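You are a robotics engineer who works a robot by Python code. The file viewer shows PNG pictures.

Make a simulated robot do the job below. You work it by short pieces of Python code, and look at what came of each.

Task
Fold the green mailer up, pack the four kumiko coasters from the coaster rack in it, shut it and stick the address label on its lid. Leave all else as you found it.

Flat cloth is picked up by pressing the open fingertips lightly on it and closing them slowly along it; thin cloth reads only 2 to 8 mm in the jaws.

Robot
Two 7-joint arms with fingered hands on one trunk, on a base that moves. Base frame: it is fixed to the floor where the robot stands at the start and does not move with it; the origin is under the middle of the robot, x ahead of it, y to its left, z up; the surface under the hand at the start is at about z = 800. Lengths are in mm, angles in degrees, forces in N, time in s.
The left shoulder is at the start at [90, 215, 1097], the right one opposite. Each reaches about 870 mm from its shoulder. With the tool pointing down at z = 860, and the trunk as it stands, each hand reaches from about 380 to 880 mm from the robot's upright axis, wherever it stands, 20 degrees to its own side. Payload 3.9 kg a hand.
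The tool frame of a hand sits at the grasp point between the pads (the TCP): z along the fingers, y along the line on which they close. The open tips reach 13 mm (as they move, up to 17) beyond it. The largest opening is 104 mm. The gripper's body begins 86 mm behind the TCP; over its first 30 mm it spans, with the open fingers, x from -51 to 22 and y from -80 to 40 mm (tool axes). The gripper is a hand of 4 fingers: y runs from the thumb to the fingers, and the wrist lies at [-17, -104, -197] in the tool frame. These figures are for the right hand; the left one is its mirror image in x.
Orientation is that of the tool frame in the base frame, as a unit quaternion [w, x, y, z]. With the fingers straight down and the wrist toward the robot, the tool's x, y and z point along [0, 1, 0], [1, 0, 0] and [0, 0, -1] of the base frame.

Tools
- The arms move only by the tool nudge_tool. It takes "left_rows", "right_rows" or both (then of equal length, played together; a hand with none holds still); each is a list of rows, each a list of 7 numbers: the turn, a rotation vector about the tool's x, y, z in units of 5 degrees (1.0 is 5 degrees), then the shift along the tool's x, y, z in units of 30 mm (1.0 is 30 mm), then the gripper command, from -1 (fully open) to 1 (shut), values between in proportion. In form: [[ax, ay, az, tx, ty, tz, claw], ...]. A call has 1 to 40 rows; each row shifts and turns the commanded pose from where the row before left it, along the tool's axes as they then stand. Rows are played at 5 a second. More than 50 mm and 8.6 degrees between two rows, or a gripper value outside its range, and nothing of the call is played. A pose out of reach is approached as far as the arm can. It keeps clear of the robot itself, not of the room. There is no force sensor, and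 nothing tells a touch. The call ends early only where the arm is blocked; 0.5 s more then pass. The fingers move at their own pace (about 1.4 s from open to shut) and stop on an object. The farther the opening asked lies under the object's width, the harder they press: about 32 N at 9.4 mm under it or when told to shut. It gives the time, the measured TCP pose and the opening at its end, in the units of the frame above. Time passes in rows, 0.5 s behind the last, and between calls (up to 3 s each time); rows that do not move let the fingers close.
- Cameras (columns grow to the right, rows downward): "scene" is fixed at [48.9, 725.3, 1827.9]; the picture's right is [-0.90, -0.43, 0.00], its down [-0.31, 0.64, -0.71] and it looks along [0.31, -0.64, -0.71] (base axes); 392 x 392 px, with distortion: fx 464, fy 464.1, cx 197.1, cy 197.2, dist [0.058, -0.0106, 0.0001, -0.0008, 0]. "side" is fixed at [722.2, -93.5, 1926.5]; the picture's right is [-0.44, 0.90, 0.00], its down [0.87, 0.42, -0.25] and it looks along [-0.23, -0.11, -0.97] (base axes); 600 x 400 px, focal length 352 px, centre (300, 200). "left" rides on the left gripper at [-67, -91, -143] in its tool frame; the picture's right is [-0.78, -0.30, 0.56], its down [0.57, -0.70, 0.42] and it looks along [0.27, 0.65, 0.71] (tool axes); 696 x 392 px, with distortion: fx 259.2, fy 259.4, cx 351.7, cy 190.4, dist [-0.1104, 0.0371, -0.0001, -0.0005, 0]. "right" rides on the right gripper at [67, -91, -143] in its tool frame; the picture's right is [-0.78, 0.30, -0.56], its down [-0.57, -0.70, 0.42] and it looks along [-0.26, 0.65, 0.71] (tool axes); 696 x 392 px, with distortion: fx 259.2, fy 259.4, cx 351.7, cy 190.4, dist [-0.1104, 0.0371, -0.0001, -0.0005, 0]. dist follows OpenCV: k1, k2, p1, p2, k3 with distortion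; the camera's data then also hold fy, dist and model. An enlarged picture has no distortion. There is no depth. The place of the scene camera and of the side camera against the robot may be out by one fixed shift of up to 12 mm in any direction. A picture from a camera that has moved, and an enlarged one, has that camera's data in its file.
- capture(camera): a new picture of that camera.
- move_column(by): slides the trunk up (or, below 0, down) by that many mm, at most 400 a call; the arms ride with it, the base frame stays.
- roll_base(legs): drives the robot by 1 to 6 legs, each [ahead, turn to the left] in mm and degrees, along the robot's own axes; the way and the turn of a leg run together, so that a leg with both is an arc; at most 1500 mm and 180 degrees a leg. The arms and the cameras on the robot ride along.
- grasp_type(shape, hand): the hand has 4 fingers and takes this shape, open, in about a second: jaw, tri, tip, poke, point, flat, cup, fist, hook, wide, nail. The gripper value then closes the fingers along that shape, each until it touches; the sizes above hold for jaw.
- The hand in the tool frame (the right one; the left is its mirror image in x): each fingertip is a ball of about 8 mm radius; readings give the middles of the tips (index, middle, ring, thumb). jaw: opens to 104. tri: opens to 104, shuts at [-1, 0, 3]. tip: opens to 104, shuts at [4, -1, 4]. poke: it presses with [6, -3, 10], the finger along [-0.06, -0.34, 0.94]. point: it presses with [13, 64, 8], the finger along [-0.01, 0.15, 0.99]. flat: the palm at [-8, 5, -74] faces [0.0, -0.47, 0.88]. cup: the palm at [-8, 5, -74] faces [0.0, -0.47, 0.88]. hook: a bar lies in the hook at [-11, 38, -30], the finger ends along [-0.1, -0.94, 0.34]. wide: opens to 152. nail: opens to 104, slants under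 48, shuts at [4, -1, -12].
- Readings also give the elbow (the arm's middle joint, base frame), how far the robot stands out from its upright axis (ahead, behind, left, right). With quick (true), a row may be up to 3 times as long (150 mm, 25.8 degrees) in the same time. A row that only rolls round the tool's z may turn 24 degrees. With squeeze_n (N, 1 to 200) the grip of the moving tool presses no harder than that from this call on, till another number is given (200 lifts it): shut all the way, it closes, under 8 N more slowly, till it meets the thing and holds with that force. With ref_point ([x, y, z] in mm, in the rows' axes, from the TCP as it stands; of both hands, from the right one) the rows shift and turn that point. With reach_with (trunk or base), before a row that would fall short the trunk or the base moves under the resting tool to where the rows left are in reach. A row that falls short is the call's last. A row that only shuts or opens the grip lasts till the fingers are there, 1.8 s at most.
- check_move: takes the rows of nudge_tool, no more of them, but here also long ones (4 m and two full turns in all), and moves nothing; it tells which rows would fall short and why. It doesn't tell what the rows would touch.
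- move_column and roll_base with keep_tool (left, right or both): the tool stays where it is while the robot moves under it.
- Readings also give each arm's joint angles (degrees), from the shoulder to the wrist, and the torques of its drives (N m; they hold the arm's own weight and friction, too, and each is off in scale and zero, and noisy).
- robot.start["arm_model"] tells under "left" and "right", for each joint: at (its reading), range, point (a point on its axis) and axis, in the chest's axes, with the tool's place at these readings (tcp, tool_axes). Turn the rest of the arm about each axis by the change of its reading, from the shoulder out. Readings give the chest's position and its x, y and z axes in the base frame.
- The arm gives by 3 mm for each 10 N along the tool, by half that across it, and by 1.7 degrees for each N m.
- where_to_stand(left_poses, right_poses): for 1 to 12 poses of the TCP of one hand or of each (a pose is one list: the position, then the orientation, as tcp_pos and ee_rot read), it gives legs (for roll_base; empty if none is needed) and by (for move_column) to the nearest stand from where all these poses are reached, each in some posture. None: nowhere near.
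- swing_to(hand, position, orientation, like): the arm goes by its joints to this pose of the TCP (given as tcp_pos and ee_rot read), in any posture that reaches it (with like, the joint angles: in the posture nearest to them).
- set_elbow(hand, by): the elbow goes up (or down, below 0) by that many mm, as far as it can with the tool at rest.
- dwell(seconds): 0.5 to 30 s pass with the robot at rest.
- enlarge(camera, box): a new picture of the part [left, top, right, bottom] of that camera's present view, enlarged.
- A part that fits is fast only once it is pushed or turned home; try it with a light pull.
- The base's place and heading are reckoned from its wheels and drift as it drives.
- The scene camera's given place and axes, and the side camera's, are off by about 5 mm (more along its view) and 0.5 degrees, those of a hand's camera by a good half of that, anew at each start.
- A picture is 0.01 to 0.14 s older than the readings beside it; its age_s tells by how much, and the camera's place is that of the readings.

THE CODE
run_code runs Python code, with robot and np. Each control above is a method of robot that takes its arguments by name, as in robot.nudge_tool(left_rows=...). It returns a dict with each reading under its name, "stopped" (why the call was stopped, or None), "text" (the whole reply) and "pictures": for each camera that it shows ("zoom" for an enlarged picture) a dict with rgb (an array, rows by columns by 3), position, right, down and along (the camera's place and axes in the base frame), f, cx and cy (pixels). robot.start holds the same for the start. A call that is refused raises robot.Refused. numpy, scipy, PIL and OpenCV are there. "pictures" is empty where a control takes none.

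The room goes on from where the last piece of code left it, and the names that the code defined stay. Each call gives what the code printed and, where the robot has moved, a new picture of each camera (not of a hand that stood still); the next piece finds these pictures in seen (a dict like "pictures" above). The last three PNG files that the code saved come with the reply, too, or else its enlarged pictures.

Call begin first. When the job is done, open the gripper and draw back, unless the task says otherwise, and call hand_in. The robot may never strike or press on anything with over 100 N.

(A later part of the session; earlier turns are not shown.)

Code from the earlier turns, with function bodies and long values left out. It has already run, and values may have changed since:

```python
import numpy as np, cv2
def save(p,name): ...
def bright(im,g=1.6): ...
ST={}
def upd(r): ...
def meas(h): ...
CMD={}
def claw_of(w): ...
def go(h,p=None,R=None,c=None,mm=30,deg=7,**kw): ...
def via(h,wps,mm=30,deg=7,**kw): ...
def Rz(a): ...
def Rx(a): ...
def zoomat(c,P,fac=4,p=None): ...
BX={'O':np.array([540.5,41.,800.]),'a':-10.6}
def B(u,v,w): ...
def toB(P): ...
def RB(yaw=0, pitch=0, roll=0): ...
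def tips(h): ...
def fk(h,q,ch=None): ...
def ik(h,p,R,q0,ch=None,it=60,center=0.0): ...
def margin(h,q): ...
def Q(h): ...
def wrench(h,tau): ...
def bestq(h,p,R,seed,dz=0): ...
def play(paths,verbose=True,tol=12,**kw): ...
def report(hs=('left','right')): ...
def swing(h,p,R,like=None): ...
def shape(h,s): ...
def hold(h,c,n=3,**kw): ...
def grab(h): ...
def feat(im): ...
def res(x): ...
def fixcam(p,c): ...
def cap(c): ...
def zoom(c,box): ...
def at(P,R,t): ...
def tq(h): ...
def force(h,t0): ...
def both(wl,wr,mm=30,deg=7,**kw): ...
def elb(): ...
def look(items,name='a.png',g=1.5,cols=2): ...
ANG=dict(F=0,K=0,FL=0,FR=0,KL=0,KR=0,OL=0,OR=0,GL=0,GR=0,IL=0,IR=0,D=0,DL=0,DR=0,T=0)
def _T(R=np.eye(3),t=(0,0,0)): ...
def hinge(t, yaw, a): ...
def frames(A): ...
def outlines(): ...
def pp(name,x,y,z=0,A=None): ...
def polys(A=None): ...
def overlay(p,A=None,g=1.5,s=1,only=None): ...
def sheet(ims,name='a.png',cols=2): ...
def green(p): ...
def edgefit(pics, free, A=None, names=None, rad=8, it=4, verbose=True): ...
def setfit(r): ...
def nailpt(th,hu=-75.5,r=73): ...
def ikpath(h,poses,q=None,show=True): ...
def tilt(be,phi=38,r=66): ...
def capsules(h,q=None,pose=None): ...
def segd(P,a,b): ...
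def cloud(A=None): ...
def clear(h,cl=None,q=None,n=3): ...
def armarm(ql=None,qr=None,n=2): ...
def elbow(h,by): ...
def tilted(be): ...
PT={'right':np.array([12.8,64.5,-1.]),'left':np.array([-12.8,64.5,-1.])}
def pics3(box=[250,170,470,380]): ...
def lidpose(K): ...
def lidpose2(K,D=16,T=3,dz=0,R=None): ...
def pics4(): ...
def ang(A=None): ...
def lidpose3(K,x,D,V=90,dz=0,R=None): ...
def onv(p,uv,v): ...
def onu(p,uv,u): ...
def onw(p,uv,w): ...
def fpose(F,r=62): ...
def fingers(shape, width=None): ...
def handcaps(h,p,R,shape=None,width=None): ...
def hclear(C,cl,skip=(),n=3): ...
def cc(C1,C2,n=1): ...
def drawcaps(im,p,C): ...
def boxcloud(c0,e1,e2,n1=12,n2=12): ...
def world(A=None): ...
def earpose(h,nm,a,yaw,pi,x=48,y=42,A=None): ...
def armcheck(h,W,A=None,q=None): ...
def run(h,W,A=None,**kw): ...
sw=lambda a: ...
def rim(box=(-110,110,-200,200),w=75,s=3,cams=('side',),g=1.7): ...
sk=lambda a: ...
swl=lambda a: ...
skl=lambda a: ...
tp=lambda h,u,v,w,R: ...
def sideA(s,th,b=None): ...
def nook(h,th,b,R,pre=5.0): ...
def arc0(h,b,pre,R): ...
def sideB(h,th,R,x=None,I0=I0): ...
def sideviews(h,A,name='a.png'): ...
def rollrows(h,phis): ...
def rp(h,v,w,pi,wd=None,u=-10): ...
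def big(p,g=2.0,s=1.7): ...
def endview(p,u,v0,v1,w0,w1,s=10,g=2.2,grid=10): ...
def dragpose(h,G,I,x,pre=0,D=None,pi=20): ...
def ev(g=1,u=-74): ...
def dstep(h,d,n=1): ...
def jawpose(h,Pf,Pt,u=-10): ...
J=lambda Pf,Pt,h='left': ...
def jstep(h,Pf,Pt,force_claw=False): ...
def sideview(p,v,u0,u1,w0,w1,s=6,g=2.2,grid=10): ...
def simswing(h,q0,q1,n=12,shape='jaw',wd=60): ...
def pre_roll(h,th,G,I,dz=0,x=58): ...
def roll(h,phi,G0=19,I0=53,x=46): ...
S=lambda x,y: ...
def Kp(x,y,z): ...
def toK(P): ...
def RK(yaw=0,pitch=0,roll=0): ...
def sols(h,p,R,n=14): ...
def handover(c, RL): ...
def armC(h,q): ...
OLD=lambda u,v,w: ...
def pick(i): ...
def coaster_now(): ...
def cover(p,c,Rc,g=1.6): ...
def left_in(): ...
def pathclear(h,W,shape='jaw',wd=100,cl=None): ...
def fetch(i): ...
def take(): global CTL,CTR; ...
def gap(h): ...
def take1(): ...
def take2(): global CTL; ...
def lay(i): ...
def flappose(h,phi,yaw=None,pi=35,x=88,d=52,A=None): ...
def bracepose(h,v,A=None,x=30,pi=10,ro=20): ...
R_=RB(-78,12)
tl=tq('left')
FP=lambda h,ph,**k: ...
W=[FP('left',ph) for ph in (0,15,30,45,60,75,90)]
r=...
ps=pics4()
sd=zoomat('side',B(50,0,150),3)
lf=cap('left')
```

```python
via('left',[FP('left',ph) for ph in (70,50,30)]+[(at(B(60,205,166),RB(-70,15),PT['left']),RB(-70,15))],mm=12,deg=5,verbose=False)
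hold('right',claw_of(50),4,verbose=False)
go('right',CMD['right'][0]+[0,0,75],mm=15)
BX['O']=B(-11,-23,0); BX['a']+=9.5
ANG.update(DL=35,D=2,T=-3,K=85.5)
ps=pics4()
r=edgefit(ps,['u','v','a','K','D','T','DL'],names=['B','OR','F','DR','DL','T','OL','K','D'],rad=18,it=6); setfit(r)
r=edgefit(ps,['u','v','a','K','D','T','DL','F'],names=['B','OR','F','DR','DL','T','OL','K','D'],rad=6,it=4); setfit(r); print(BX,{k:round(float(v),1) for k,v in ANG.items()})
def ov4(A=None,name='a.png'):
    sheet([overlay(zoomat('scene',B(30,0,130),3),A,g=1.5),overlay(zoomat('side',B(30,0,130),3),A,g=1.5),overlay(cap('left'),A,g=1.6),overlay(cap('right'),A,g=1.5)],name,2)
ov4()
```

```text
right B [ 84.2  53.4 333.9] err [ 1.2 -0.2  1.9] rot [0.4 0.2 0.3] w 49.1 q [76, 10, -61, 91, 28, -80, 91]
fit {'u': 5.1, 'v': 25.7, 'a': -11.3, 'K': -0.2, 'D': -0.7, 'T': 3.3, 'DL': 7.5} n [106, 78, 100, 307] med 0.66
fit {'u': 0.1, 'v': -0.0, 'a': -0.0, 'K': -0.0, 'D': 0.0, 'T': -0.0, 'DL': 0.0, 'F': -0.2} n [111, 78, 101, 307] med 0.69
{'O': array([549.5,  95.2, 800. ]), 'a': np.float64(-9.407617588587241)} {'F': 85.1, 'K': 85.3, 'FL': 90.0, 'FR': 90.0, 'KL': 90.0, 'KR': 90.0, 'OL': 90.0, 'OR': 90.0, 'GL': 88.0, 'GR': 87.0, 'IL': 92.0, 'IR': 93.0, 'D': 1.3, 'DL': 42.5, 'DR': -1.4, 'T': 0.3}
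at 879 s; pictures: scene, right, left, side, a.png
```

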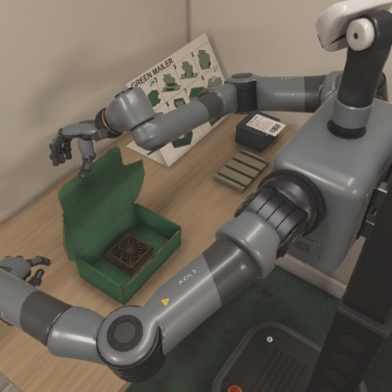

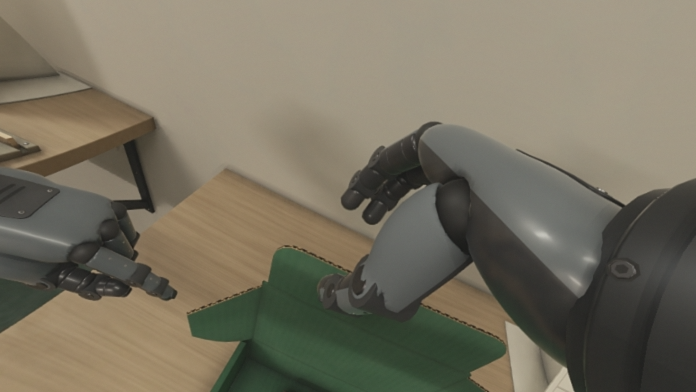

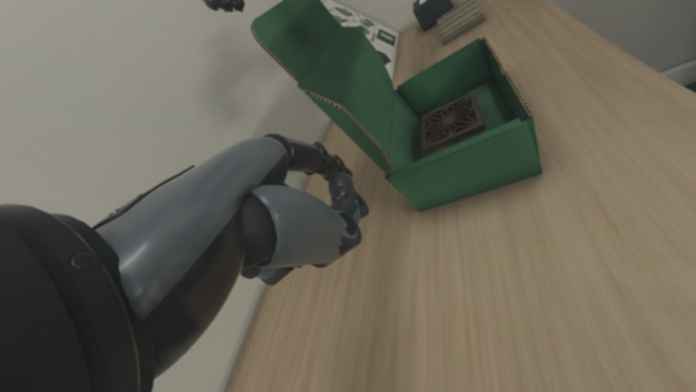

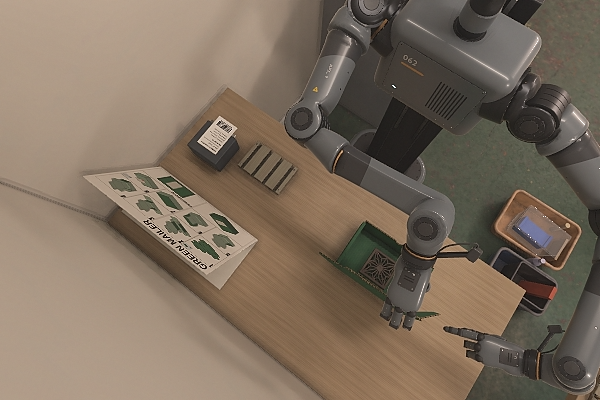

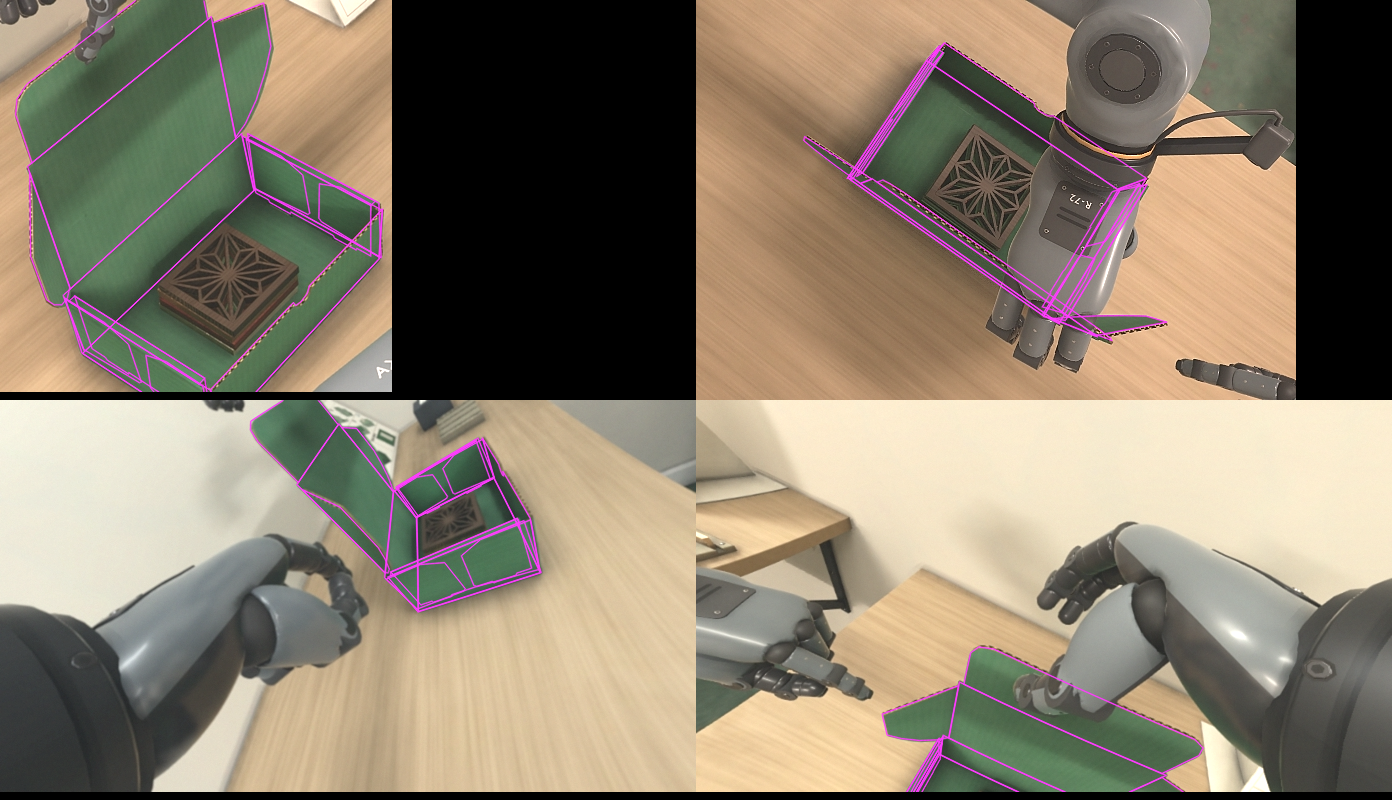

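```python
W=[(B(10,20,335),RB(15,10,10)),(B(-10,-20,230),RB(55,8,5)),(B(-8,-15,120),RB(88,0),0.45),(B(-6,-12,62),RB(90,0))]
print(pathclear('right',W,'jaw',45)); run('right',W,mm=30,squeeze_n=200); elb()
tr=tq('right'); go('right',B(-6,-12,40),mm=4,tol=25); print(force('right',tr).round(1),toB(tips('right')).round(1).tolist())
go('left',CMD['left'][0]+Rz(BX['a'])@[-10,25,10],verbose=False)
shape('left','jaw'); hold('left',claw_of(40),3,squeeze_n=200,verbose=False); print(np.round(ST['left_fingertips'],1).tolist())
TT={'left':np.array([0,-28,2.]),'right':np.array([0,-28,2.])}
def thumbflap(h,phi,d=52,x=80,ro=55,du=0,A=None,pi=0):
    s='L' if h=='left' else 'R';g=1 if h=='left' else -1
    A=dict(A or ANG,**{'D'+s:phi});P=pp('D'+s,d,-g*x,-9.5,A)+[du,0,0]
    R=RB(0,pi,-g*ro);return at(B(*P),R,TT[h]),R,A
q=Q('left');CRh=handcaps('right',*meas('right'),'jaw',28)
for phi in (25,42,60,75,90,105,120,135):
    p,R,A=thumbflap('left',phi);q,e=ik('left',p,R,q,None,80,0.1);C=handcaps('left',p,R,'jaw',40)
    print(phi,toB(p).round(),q.round(),round(e),hclear(C,world(A),skip=[('T2','DL')],n=3),cc(C,CRh),hclear(armC('left',q),world(A),n=1),hclear(CRh,{'DL':world(A)['DL']},n=1))
```

```text
[(24, 'R2', 'T'), (26, 'R2', 'T')]
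arm right margin 27 [(40, 'wr', 'T'), (52, 'wr', 'T')]
  right B [ -6.  -11.8  62.5] err [0.  0.2 0.5] rot [0.3 0.3 0.1] w 27.3 q [65, 21, -80, 90, 76, -44, -14]
  elbows [-321.  319.  384.] [-131. -431.  338.]
  right B [-5.5 -9.2 52.1] err [ 0.5  2.8 12.1] rot [ 0.2 -0.  -0.1] w 30.1 q [64, 20, -80, 88, 75, -43, -15]
[ 0.9  0.5 20.2] [[-14.4, 12.4, 47.8], [5.5, 12.7, 48.2], [25.7, 13.1, 51.2], [-5.2, -34.0, 48.8]]
[[-8.8, 26.7, 3.6], [11.2, 27.1, 4.0], [31.1, 28.5, 1.7], [-0.3, -27.8, 3.0]]
25 [102. 162. 160.] [  4.  58.   1.  91. 108. -54.   8.] 0 [(0, 'T1', 'DL'), (14, 'T0', 'DL'), (43, 'T2', 'D')] [(135, 'T2', 'R0')] [(134, 'wr', 'DL')] [(40, 'M2', 'table')]
42 [ 88. 156. 161.] [  1.  49.   9.  96.  98. -60.  11.] 0 [(5, 'T1', 'DL'), (19, 'T0', 'DL'), (37, 'I2', 'DL')] [(126, 'T2', 'R0')] [(136, 'fore', 'DL')] [(40, 'M2', 'table')]
60 [ 76. 145. 162.] [ -1.  45.  12. 100.  94. -62.  13.] 0 [(10, 'T1', 'DL'), (22, 'I2', 'DL'), (25, 'T0', 'DL')] [(114, 'T2', 'R0')] [(139, 'fore', 'DL')] [(40, 'M2', 'table')]
75 [ 68. 134. 162.] [ -3.  43.  12. 103.  91. -62.  15.] 0 [(9, 'I2', 'DL'), (13, 'T1', 'DL'), (19, 'I1', 'DL')] [(102, 'T2', 'M0')] [(143, 'fore', 'DL')] [(40, 'M2', 'table')]
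90 [ 64. 120. 162.] [ -4.  42.  12. 106.  89. -62.  17.] 0 [(-5, 'I2', 'DL'), (6, 'I1', 'DL'), (6, 'M2', 'DL')] [(89, 'T2', 'M0')] [(146, 'fore', 'DL')] [(40, 'M2', 'table')]
105 [ 63. 107. 162.] [ -4.  41.  11. 108.  87. -61.  19.] 0 [(-6, 'I2', 'D'), (-5, 'M2', 'DL'), (-4, 'I1', 'DL')] [(76, 'T2', 'R0')] [(150, 'fore', 'DL')] [(40, 'M2', 'table')]
120 [ 66.  93. 162.] [ -4.  41.   9. 109.  86. -59.  20.] 0 [(-3, 'I2', 'D'), (-3, 'M2', 'D'), (-1, 'I1', 'D')] [(64, 'T2', 'R0')] [(147, 'fore', 'T')] [(40, 'M2', 'table')]
135 [ 72.  81. 162.] [ -3.  41.   7. 109.  84. -58.  22.] 0 [(3, 'I2', 'D'), (4, 'M2', 'D'), (5, 'I0', 'D')] [(54, 'T2', 'R0')] [(135, 'fore', 'T')] [(38, 'R0', 'DL')]
at 889 s; pictures: scene, right, left, side
```

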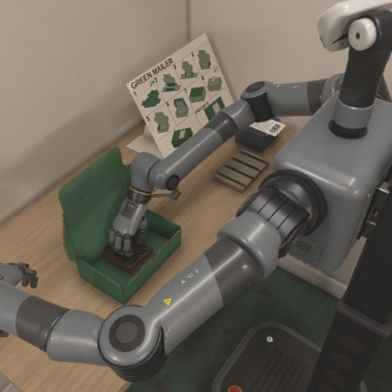

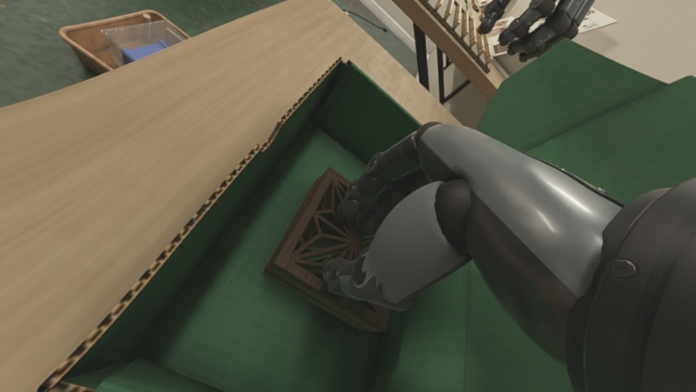

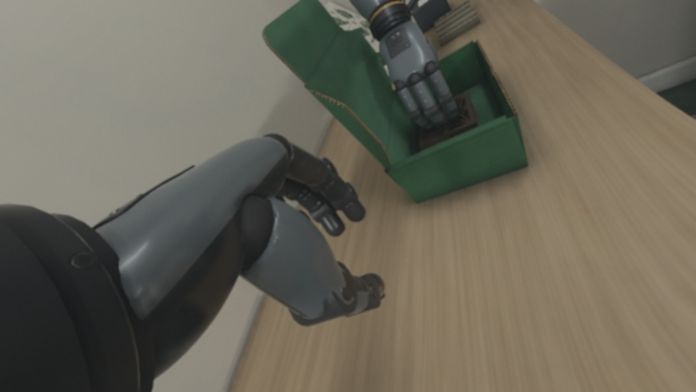

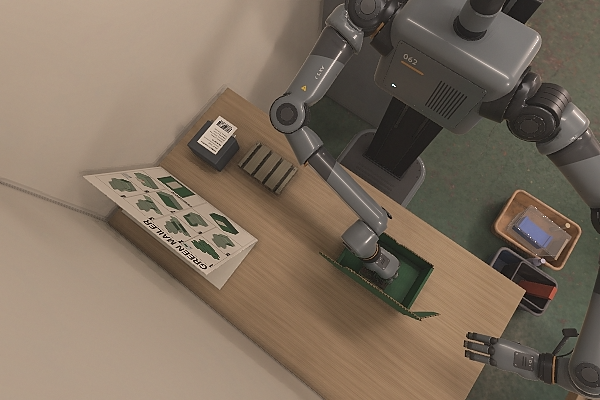

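```python
DD=lambda ph: float(np.interp(ph,[60,75,90,105,120,135],[56,52,45,45,47,52]))
TF=lambda h,ph,**k: thumbflap(h,ph,d=DD(ph),**k)[:2]
p,R=TF('left',25)
W=[(p+Rz(BX['a'])@[-5,60,20],R),(p,R)]
print(pathclear('left',W,'jaw',40)); run('left',W,mm=22,deg=6); tl=tq('left')
via('left',[TF('left',ph) for ph in (35,45,55,65,75,83,90,100)],mm=6); print(force('left',tl).round(1),toB(tips('left')).round(1).tolist())
ps=pics4()
r=edgefit(ps,['u','v','a','K','D','DL'],A=dict(ANG,DL=100),names=['B','OR','F','DR','DL','T','OL','K','D'],rad=10,it=5)
ov4(r[2])
```

```text
[(16, 'T2', 'DL'), (28, 'T2', 'DL')]
arm left margin 45 [(140, 'fore', 'DL'), (203, 'fore', 'DL')]
  left B [ 99.1 163.8 160.8] err [-1.6 -1.9  0.7] rot [-0.1 -0.4  0.1] w 40.1 q [11, 77, -21, 89, 138, -41, -6]
  left B [ 67.9 112.2 162.7] err [-2.  -0.3  0.8] rot [-0.1 -0.4 -0.1] w 39.6 q [5, 83, -20, 103, 138, -30, -2]
[-1.6  2.6  1.9] [[95.5, 104.4, 168.3], [95.4, 115.3, 151.3], [96.6, 128.6, 136.5], [39.1, 109.9, 160.5]]
fit {'u': 0.1, 'v': 0.5, 'a': -0.2, 'K': -0.8, 'D': 3.0, 'DL': 6.3} n [24, 48, 197, 211] med 0.7
at 897 s; pictures: scene, left, side, a.png
```

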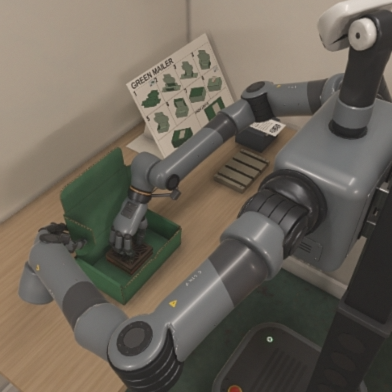

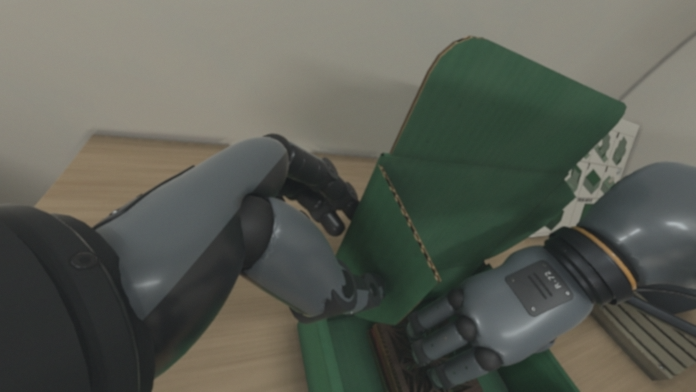

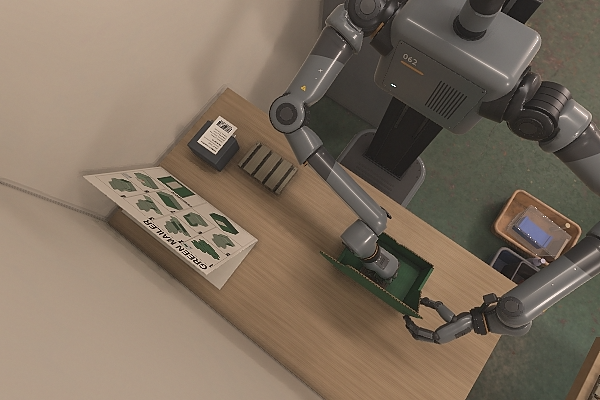

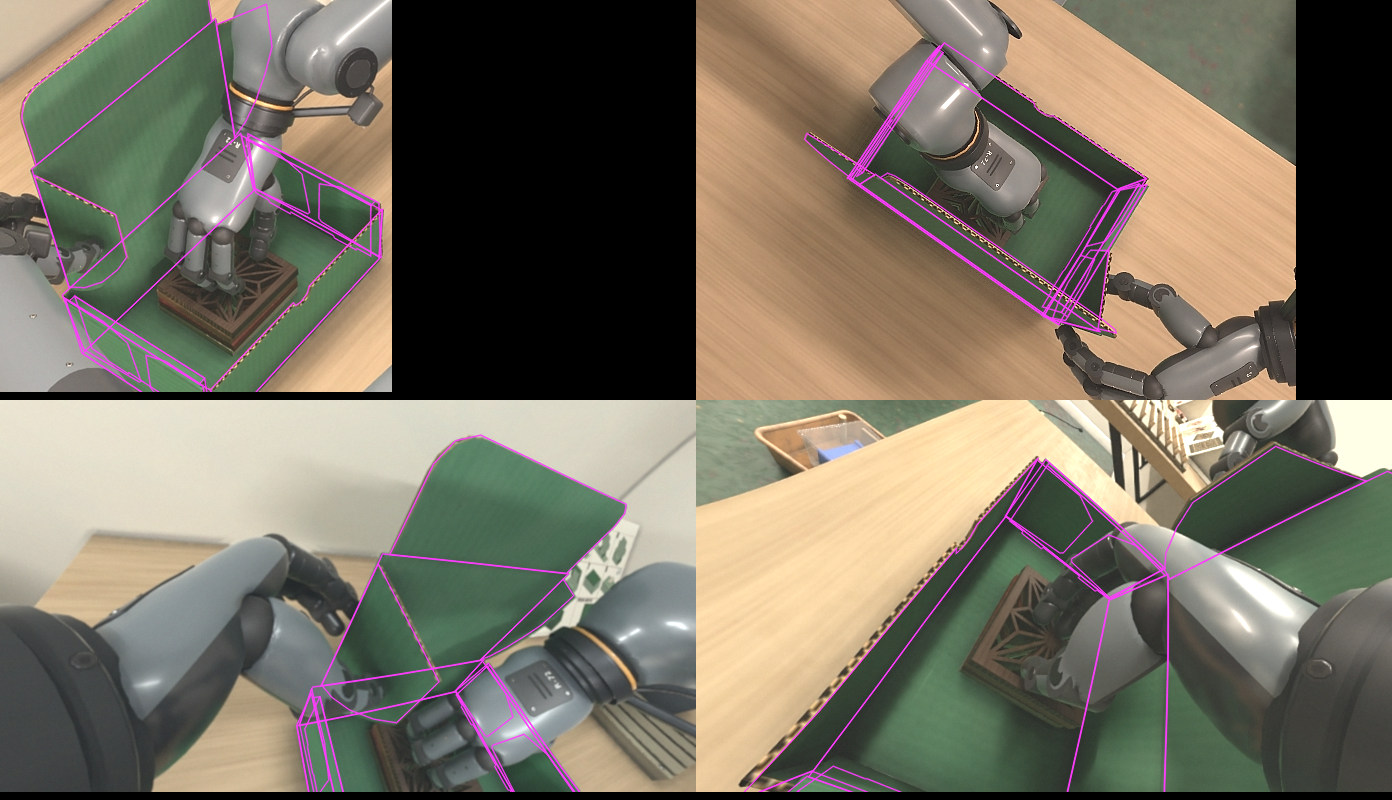

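```python
def flapfit(s,guess,free=('K','D')):
    r=edgefit(pics4(),list(free)+['D'+s],A=dict(ANG,**{'D'+s:guess}),names=['D'+s,'T','D','K','DL','DR'],rad=10,it=5,verbose=False)
    print({k:round(float(r[2][k]),1) for k in ('K','D','DL','DR','T')}); return r[2]
via('left',[TF('left',ph,du=1.5) for ph in (108,116,122,127)],mm=5,verbose=False); A=flapfit('L',131)
via('left',[TF('left',ph,du=1.5) for ph in (115,100,88,76,66)],mm=8,verbose=False); A=flapfit('L',90)
ov4(A)
```

```text
{'K': 84.5, 'D': 4.4, 'DL': 147.5, 'DR': -1.4, 'T': 0.3}
{'K': 84.7, 'D': 2.7, 'DL': 83.0, 'DR': -1.4, 'T': 0.3}
at 901 s; pictures: scene, left, side, a.png
```

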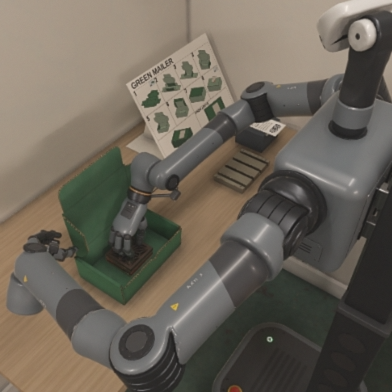

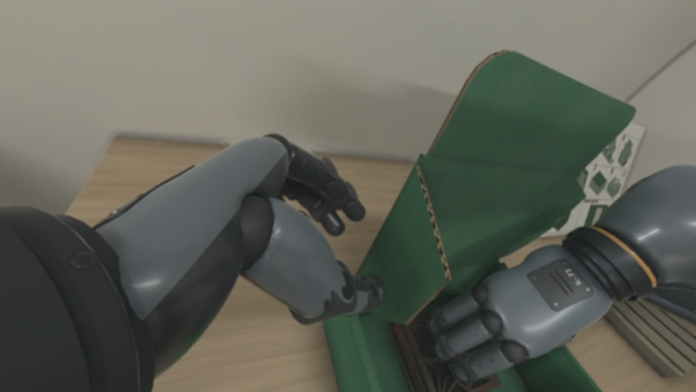

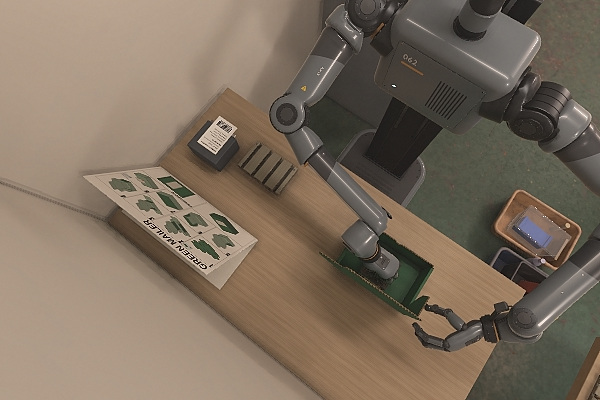

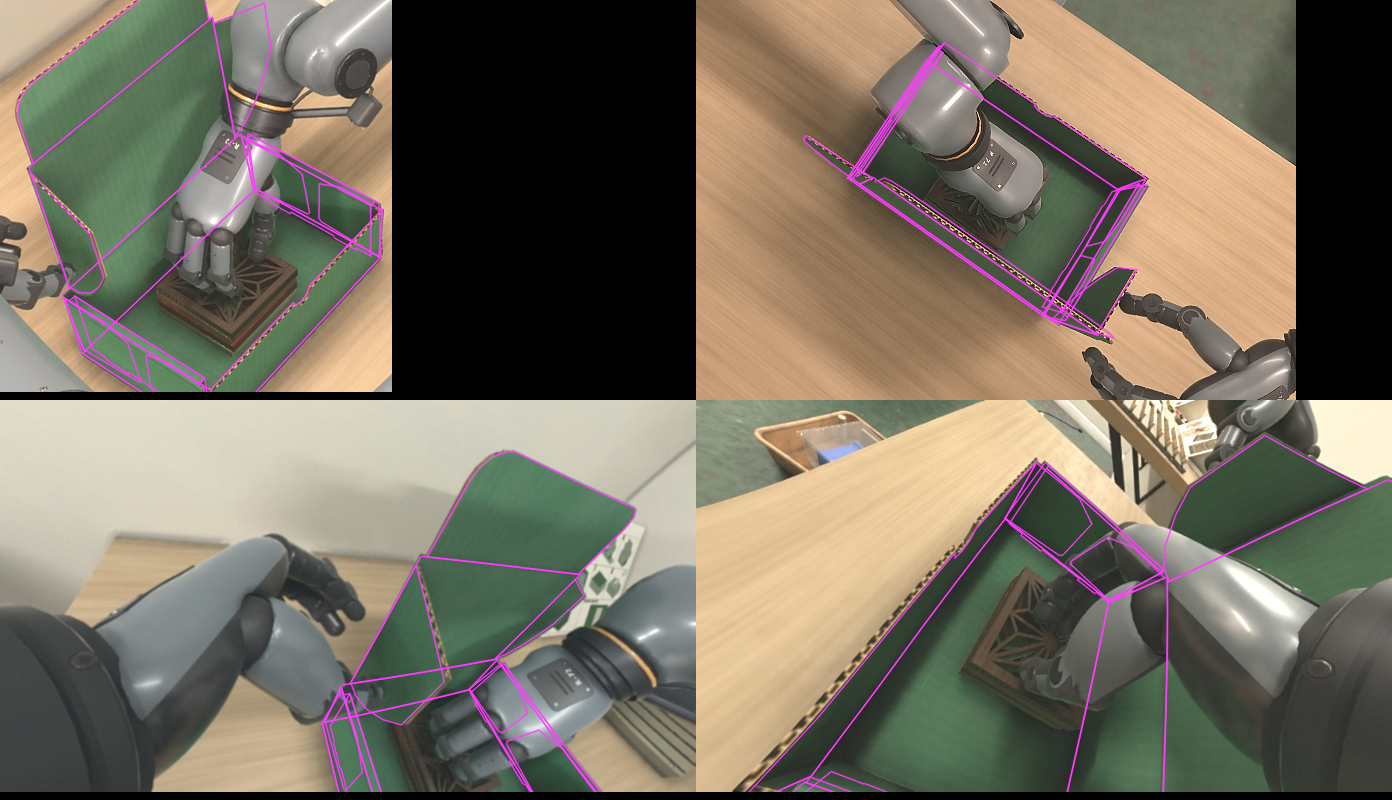

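```python
via('left',[TF('left',ph,du=1.5) for ph in (80,90,100,110,120,128,133,137)],mm=6,verbose=False); print(toB(tips('left')).round(1).tolist())
upd(robot.dwell(seconds=1.5)); A=flapfit('L',140); ov4(A,'b.png')
via('left',[TF('left',ph,du=1.5) for ph in (125,112,100,88,76,66)],mm=8,verbose=False); A=flapfit('L',92)
upd(robot.dwell(seconds=5)); A=flapfit('L',92); ANG.update(A)
```

```text
[[100.1, 72.5, 167.6], [99.9, 83.4, 150.6], [101.2, 96.7, 135.7], [43.2, 77.6, 160.6]]
{'K': 85.7, 'D': 0.2, 'DL': 138.9, 'DR': -1.4, 'T': 0.3}
{'K': 83.9, 'D': 3.8, 'DL': 98.7, 'DR': -1.4, 'T': 0.3}
{'K': 83.8, 'D': 3.8, 'DL': 98.8, 'DR': -1.4, 'T': 0.3}
at 914 s; pictures: scene, side, b.png
```

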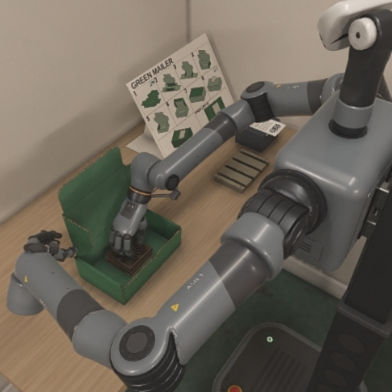

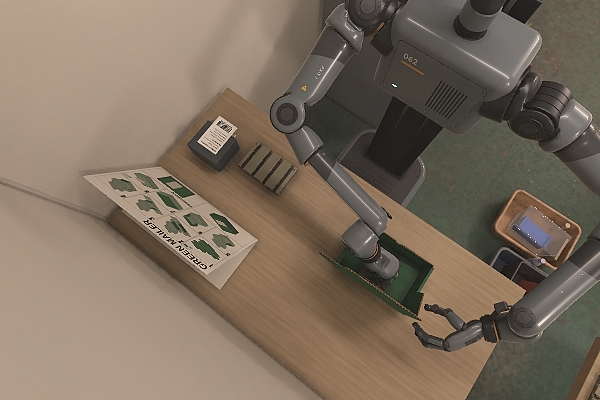

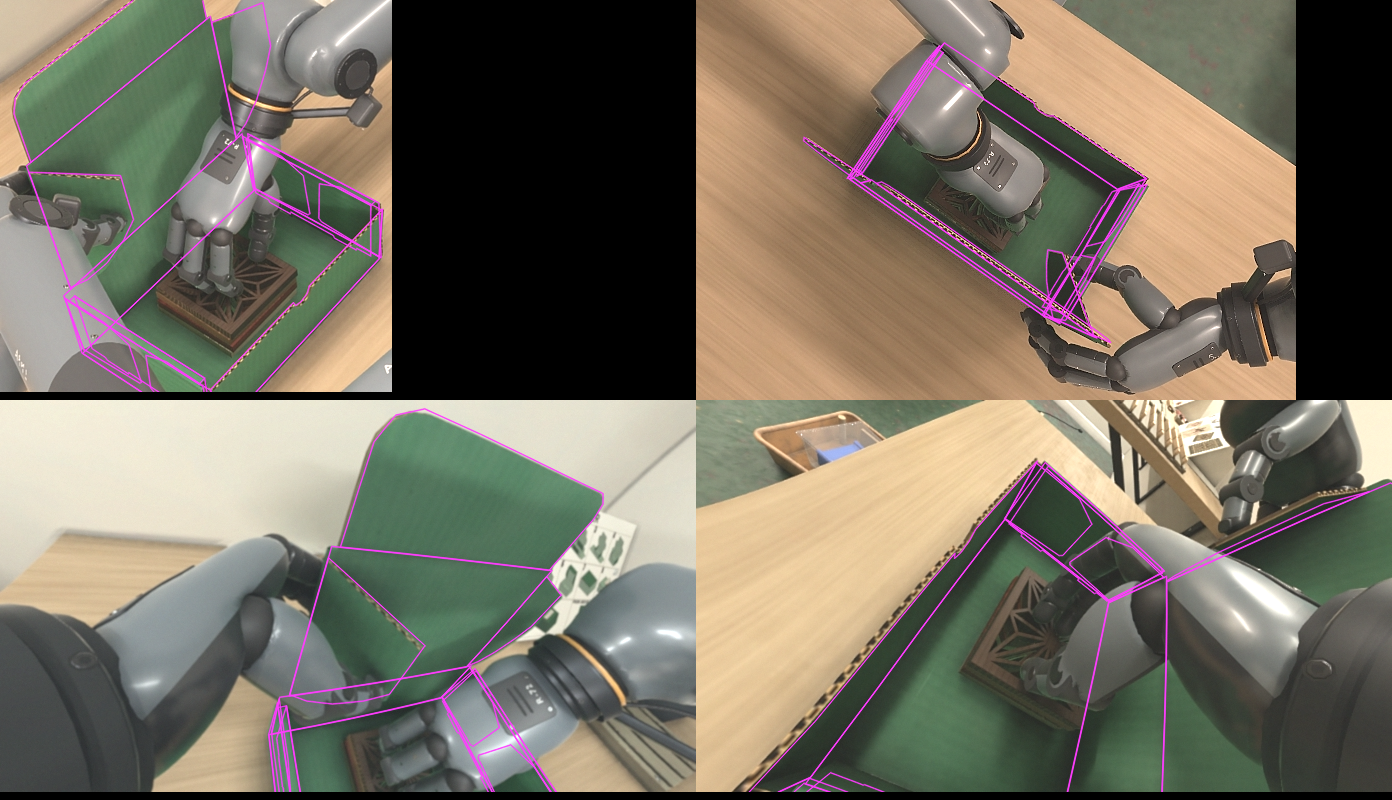

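```python
p,R=CMD['left']
run('left',[(p+Rz(BX['a'])@[-30,60,30],R),(B(-40,190,230),RB(-20,5,-25))],mm=25)
p,R=TF('right',-12)
W=[(B(-6,-12,70),RB(90,0)),(B(-15,-30,135),RB(85,5)),(B(-10,-200,200),RB(45,5,25),claw_of(40)),(p+Rz(BX['a'])@[-25,-75,25],R),(p+Rz(BX['a'])@[0,-50,15],R),(p,R)]
print(pathclear('right',W,'jaw',40)); run('right',W,mm=25,deg=6); elb()
W=[(B(-35,60,170),RB(-15,5,-8),0.45),(B(5,5,120),RB(-5,0)),(B(10,5,62),RB(-5,0))]
print(pathclear('left',W,'jaw',30)); run('left',W,mm=25,deg=6)
tl=tq('left'); go('left',B(10,5,39),mm=4,tol=25); print(force('left',tl).round(1),toB(tips('left')).round(1).tolist()); elb()
print(np.round(ST['right_fingertips'],1).tolist())
ps=pics4()
r=edgefit(ps,['u','v','a','K','D','DL','DR'],names=['B','OR','F','DR','DL','T','OL','K','D'],rad=8,it=5); setfit(r); ov4()
```

```text
arm left margin 22 [(243, 'fore', 'T'), (271, 'fore', 'T')]
  left B [-41.8 189.  228.7] err [-1.8 -1.  -1.3] rot [-0.2 -0.1  0.2] w 40.1 q [-46, 84, 39, 120, 121, -47, -12]
[(2, 'T1', 'DR'), (9, 'T2', 'DR')]
arm right margin 17 [(39, 'wr', 'T'), (76, 'wr', 'T')]
  right B [ 137.1 -163.5  158.4] err [-0.2  0.3  0.1] rot [ 0.2  0.5 -0.3] w 38.4 q [32, 40, -50, 101, 41, -29, 78]
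  elbows [-465.  332.  447.] [-244. -555.  263.]
[(6, 'R0', 'DL'), (8, 'R0', 'DL')]
arm left margin 3 [(104, 'wr', 'DL'), (139, 'wr', 'DL')]
  left B [ 9.   3.7 62.7] err [-1.  -1.3  0.7] rot [-0.3 -0.2 -0.1] w 29.6 q [12, 62, -48, 127, 13, -62, 65]
  left B [ 9.1  1.1 51.7] err [-0.9 -3.9 12.7] rot [-0.5  0.1 -0.2] w 28.9 q [11, 60, -49, 125, 12, -61, 65]
[-3.8  0.8 22.9] [[30.0, -9.8, 47.2], [31.8, 10.3, 47.6], [33.7, 30.1, 51.2], [-13.1, 4.4, 48.2]]
  elbows [-329.  283.  288.] [-240. -556.  262.]
[[9.5, 28.0, 4.1], [-11.2, 28.1, 3.6], [-31.5, 28.1, 1.3], [-0.2, -29.6, 3.1]]
fit {'u': 0.2, 'v': 0.4, 'a': -0.2, 'K': 0.5, 'D': -0.8, 'DL': 0.3, 'DR': 1.1} n [37, 51, 177, 210] med 0.58
at 927 s; pictures: scene, right, left, side, a.png
```

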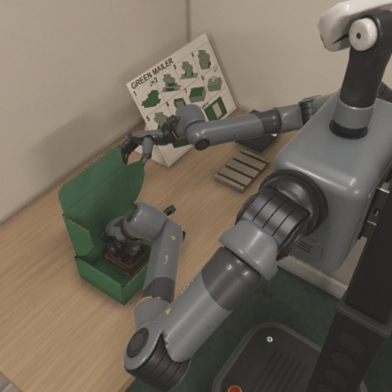

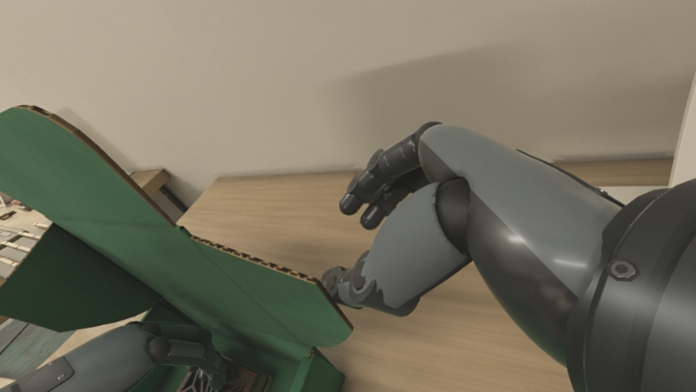

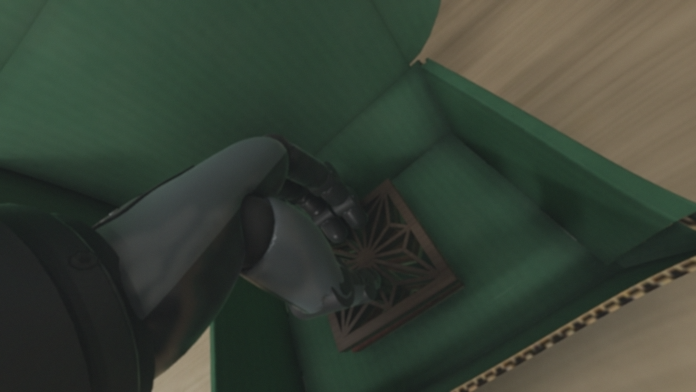

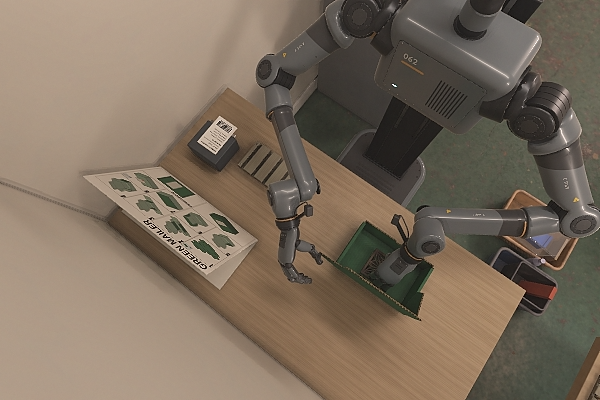

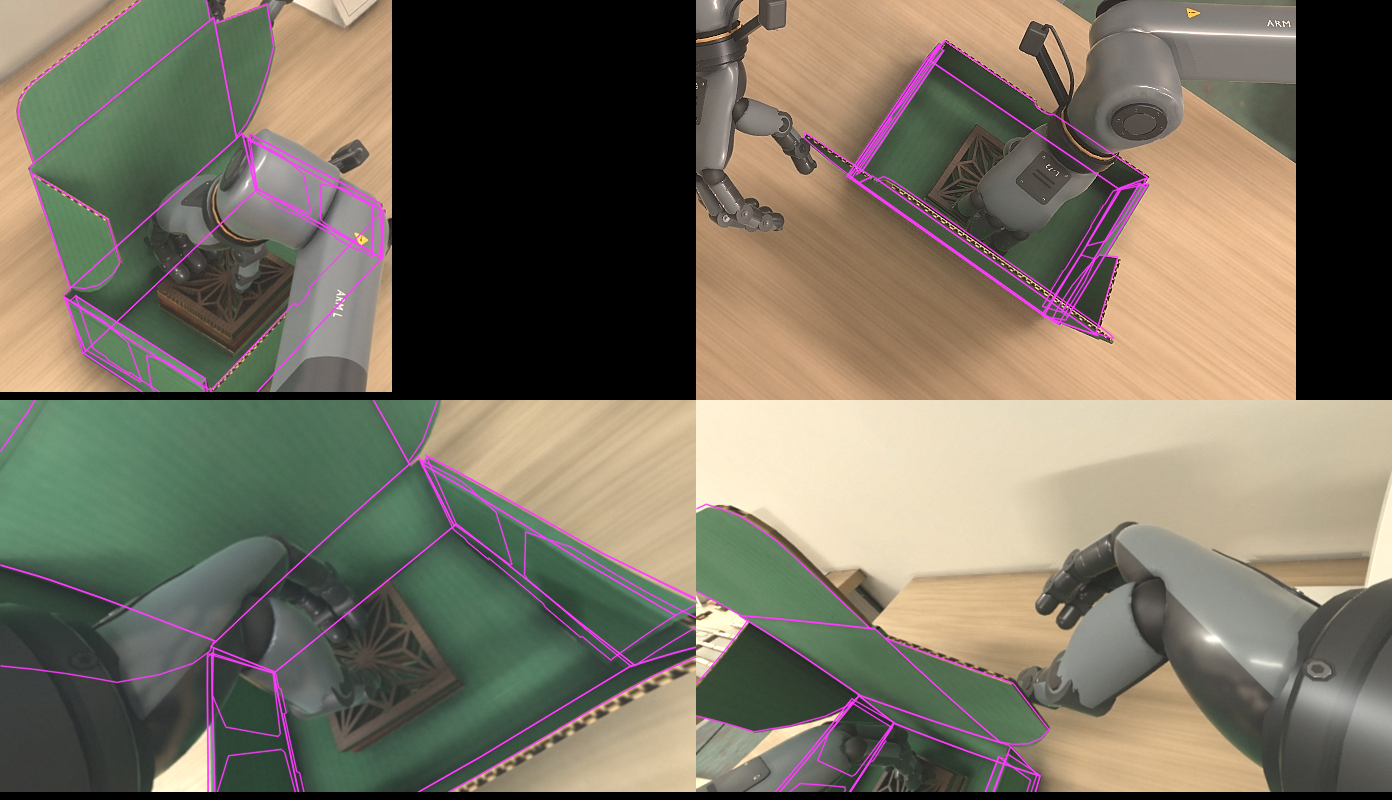

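```python
TT['right']=np.array([0,-29.3,2.5])
DU=lambda ph: float(np.interp(ph,[0,10,24,45,60,75,85],[0,-9,-20,-18,-12,-4,0]))
TF2=lambda ph: thumbflap('right',ph,d=min(DD(ph),53),du=DU(ph))[:2]
tr=tq('right')
via('right',[TF2(ph) for ph in (0,8,16,24,34,45)],mm=6); print(force('right',tr).round(1),toB(tips('right'))[3].round(1))
r=edgefit(pics4(),['K','D','DR'],A=dict(ANG,K=90,D=12,DR=42),names=['DR','DL','T','K','D'],rad=16,it=6); print({k:round(float(r[2][k]),1) for k in('K','D','DR')}); ov4(r[2])
```

```text
right B [  68.7 -155.7  163. ] err [ 0.2 -0.2  2.1] rot [0.3 0.1 0.2] w 38.4 q [22, 40, -47, 115, 29, -34, 84]
[ 6.6 -1.8 -0. ] [  42.2 -153.3  162.1]
fit {'K': 1.1, 'D': 5.5, 'DR': -23.4} n [54, 114, 125] med 0.86
{'K': 91.1, 'D': 17.5, 'DR': 18.6}
at 930 s; pictures: scene, right, side, a.png
```

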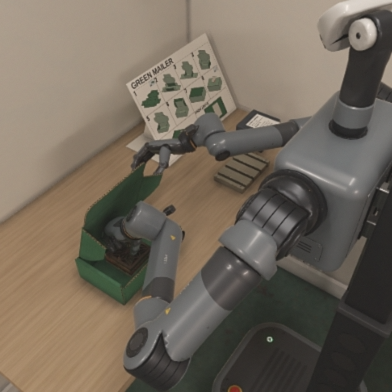

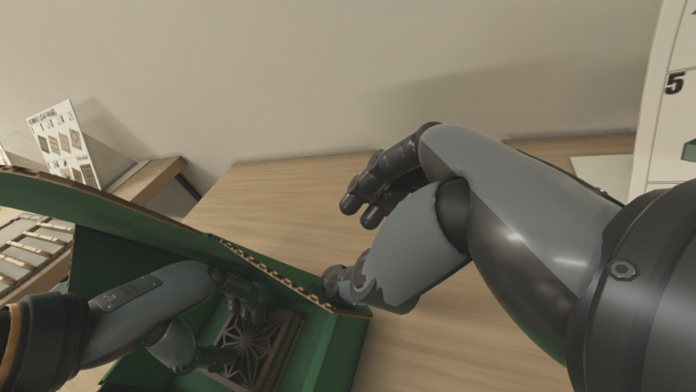

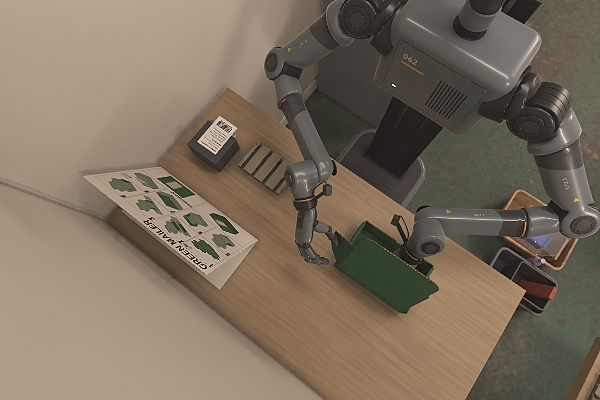

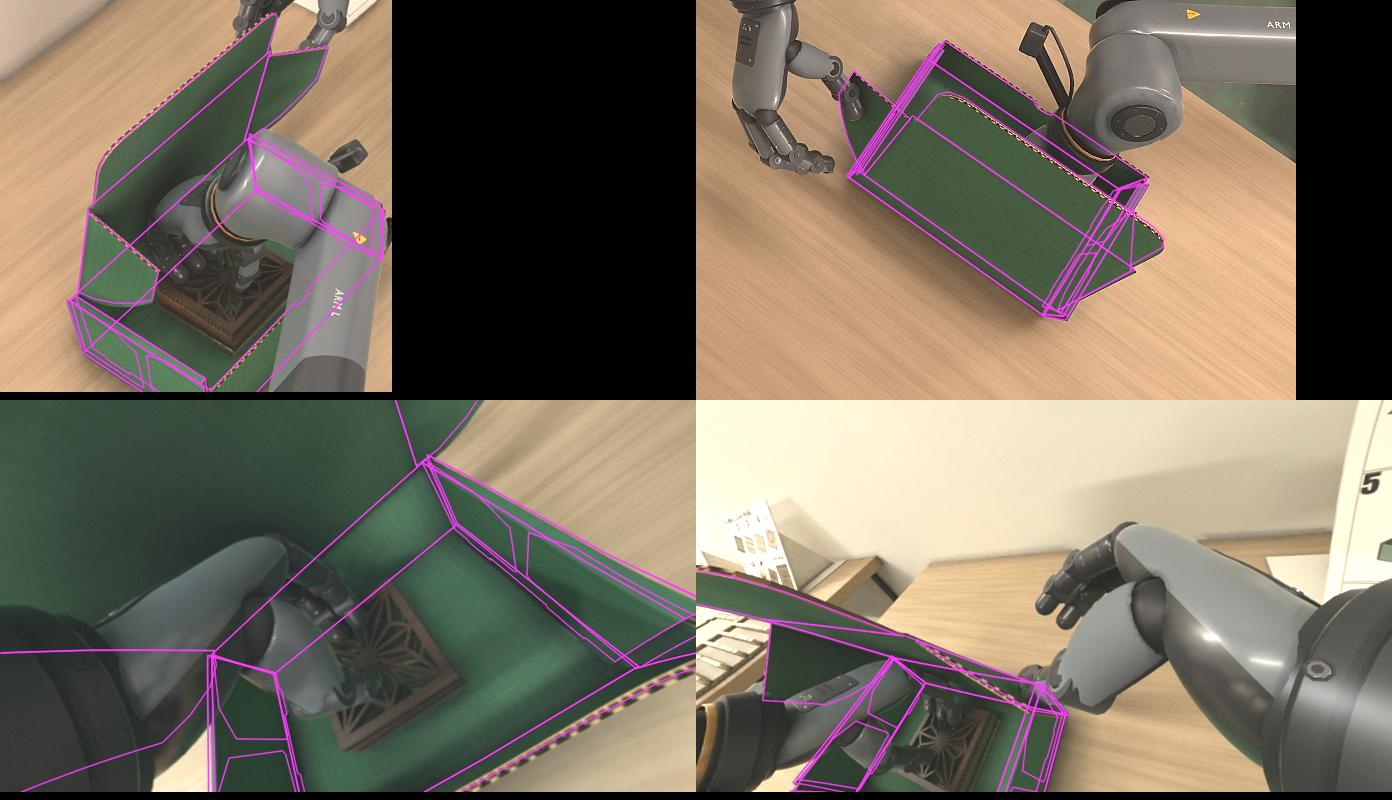

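```python
def TF3(ph,K,D,d=53,x=88): return thumbflap('right',ph,d=d,x=x,A=dict(ANG,K=K,D=D))[:2]
via('right',[TF3(28,91.5,19),TF3(38,91.5,19.5),TF3(48,91.5,19),TF3(58,91,16)],mm=5); print(force('right',tr).round(1),toB(tips('right'))[3].round(1))
r=edgefit(pics4(),['K','D','DR'],A=dict(ANG,K=91,D=17,DR=58),names=['DR','DL','T','K','D'],rad=14,it=6); print({k:round(float(r[2][k]),1) for k in('K','D','DR')}); ov4(r[2])
```

```text
right B [  43.  -152.6  156.5] err [ 2.2 -5.1  4.1] rot [ 0.5  0.  -0. ] w 38.4 q [17, 39, -47, 118, 24, -35, 84]
[ 14.4 -10.5   6.5] [  17.1 -151.   153.2]
fit {'K': -0.1, 'D': 4.1, 'DR': -14.8} n [89, 111, 128] med 0.83
{'K': 90.9, 'D': 21.1, 'DR': 43.2}
at 933 s; pictures: scene, right, side, a.png
```

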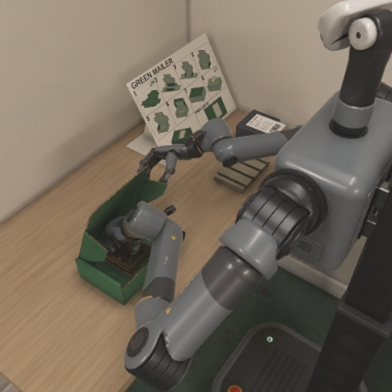

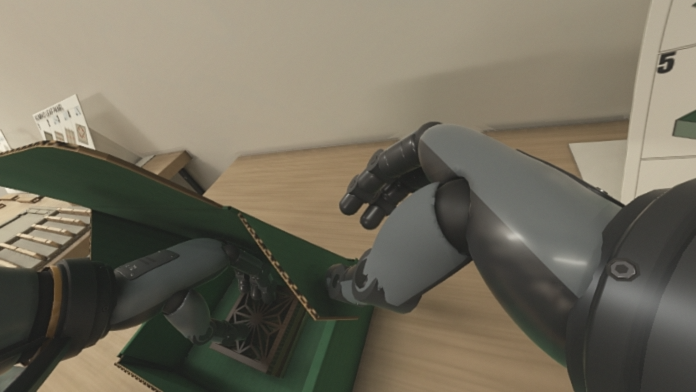

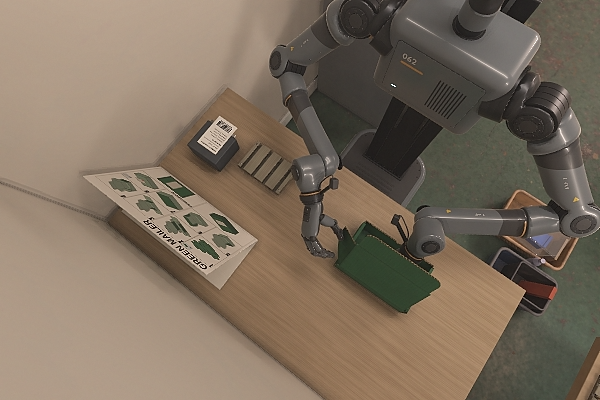

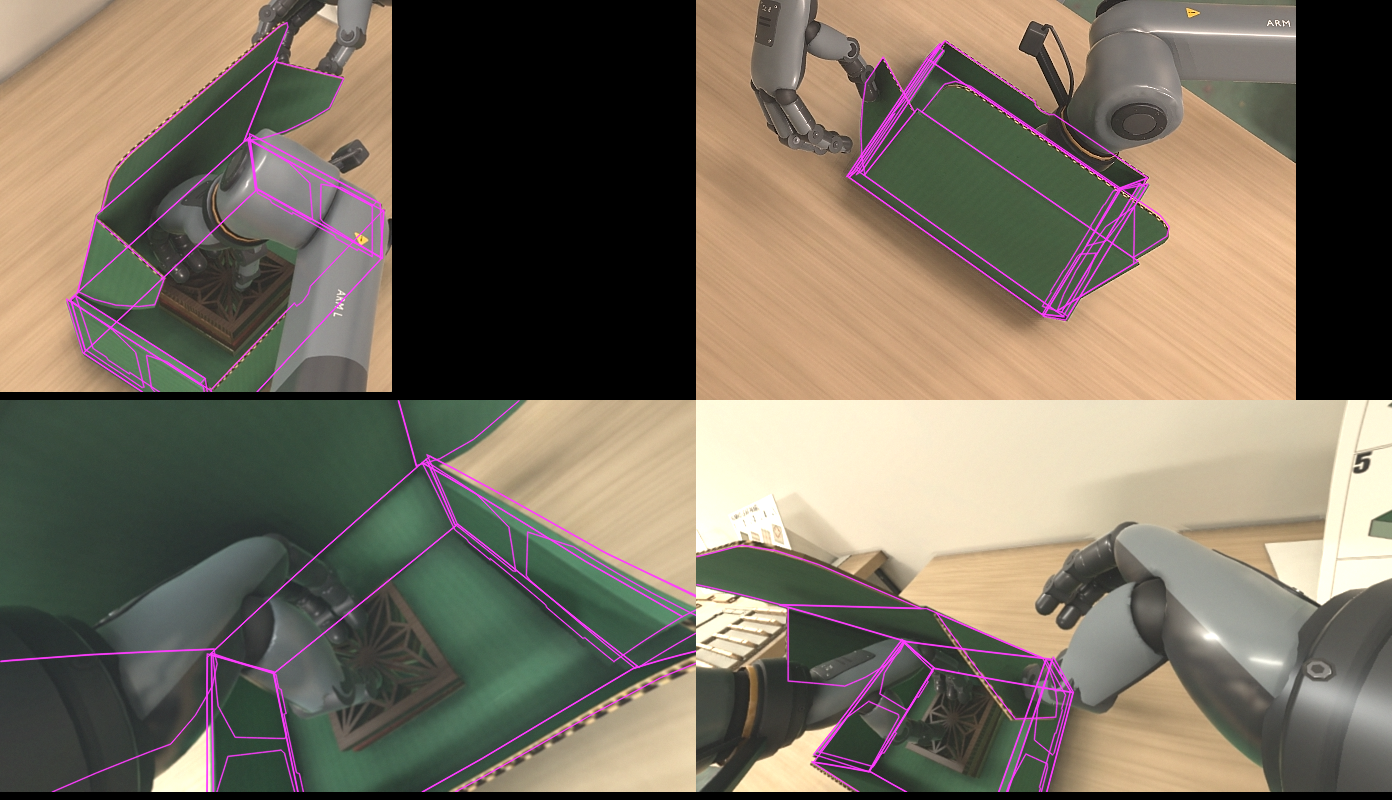

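```python
via('right',[TF3(42,91.5,19),TF3(25,90,14),TF2(16),TF2(0)],mm=7); print(force('right',tr).round(1))
r=edgefit(pics4(),['u','v','a','K','D','DR','DL'],A=dict(ANG,K=86,D=5,DR=18),names=['B','OR','F','DR','DL','T','OL','K','D'],rad=14,it=6); setfit(r); print({k:round(float(r[2][k]),1) for k in('K','D','DR','DL')}); ov4()
save(big(zoomat('left',B(60,-112,60),2),2.2,1.5),'b.png')
```

```text
right B [ 126.8 -163.4  160. ] err [0.1 0.9 0.9] rot [0.4 0.1 0. ] w 39.2 q [31, 40, -49, 103, 39, -30, 78]
[ 0.9  0.3 -0.2]
fit {'u': -2.6, 'v': 0.5, 'a': -0.8, 'K': 3.2, 'D': -11.2, 'DR': 0.3, 'DL': 8.0} n [30, 58, 166, 128] med 0.67
{'K': 89.2, 'D': -6.2, 'DR': 18.3, 'DL': 107.1}
at 937 s; pictures: scene, right, side, a.png, b.png
```

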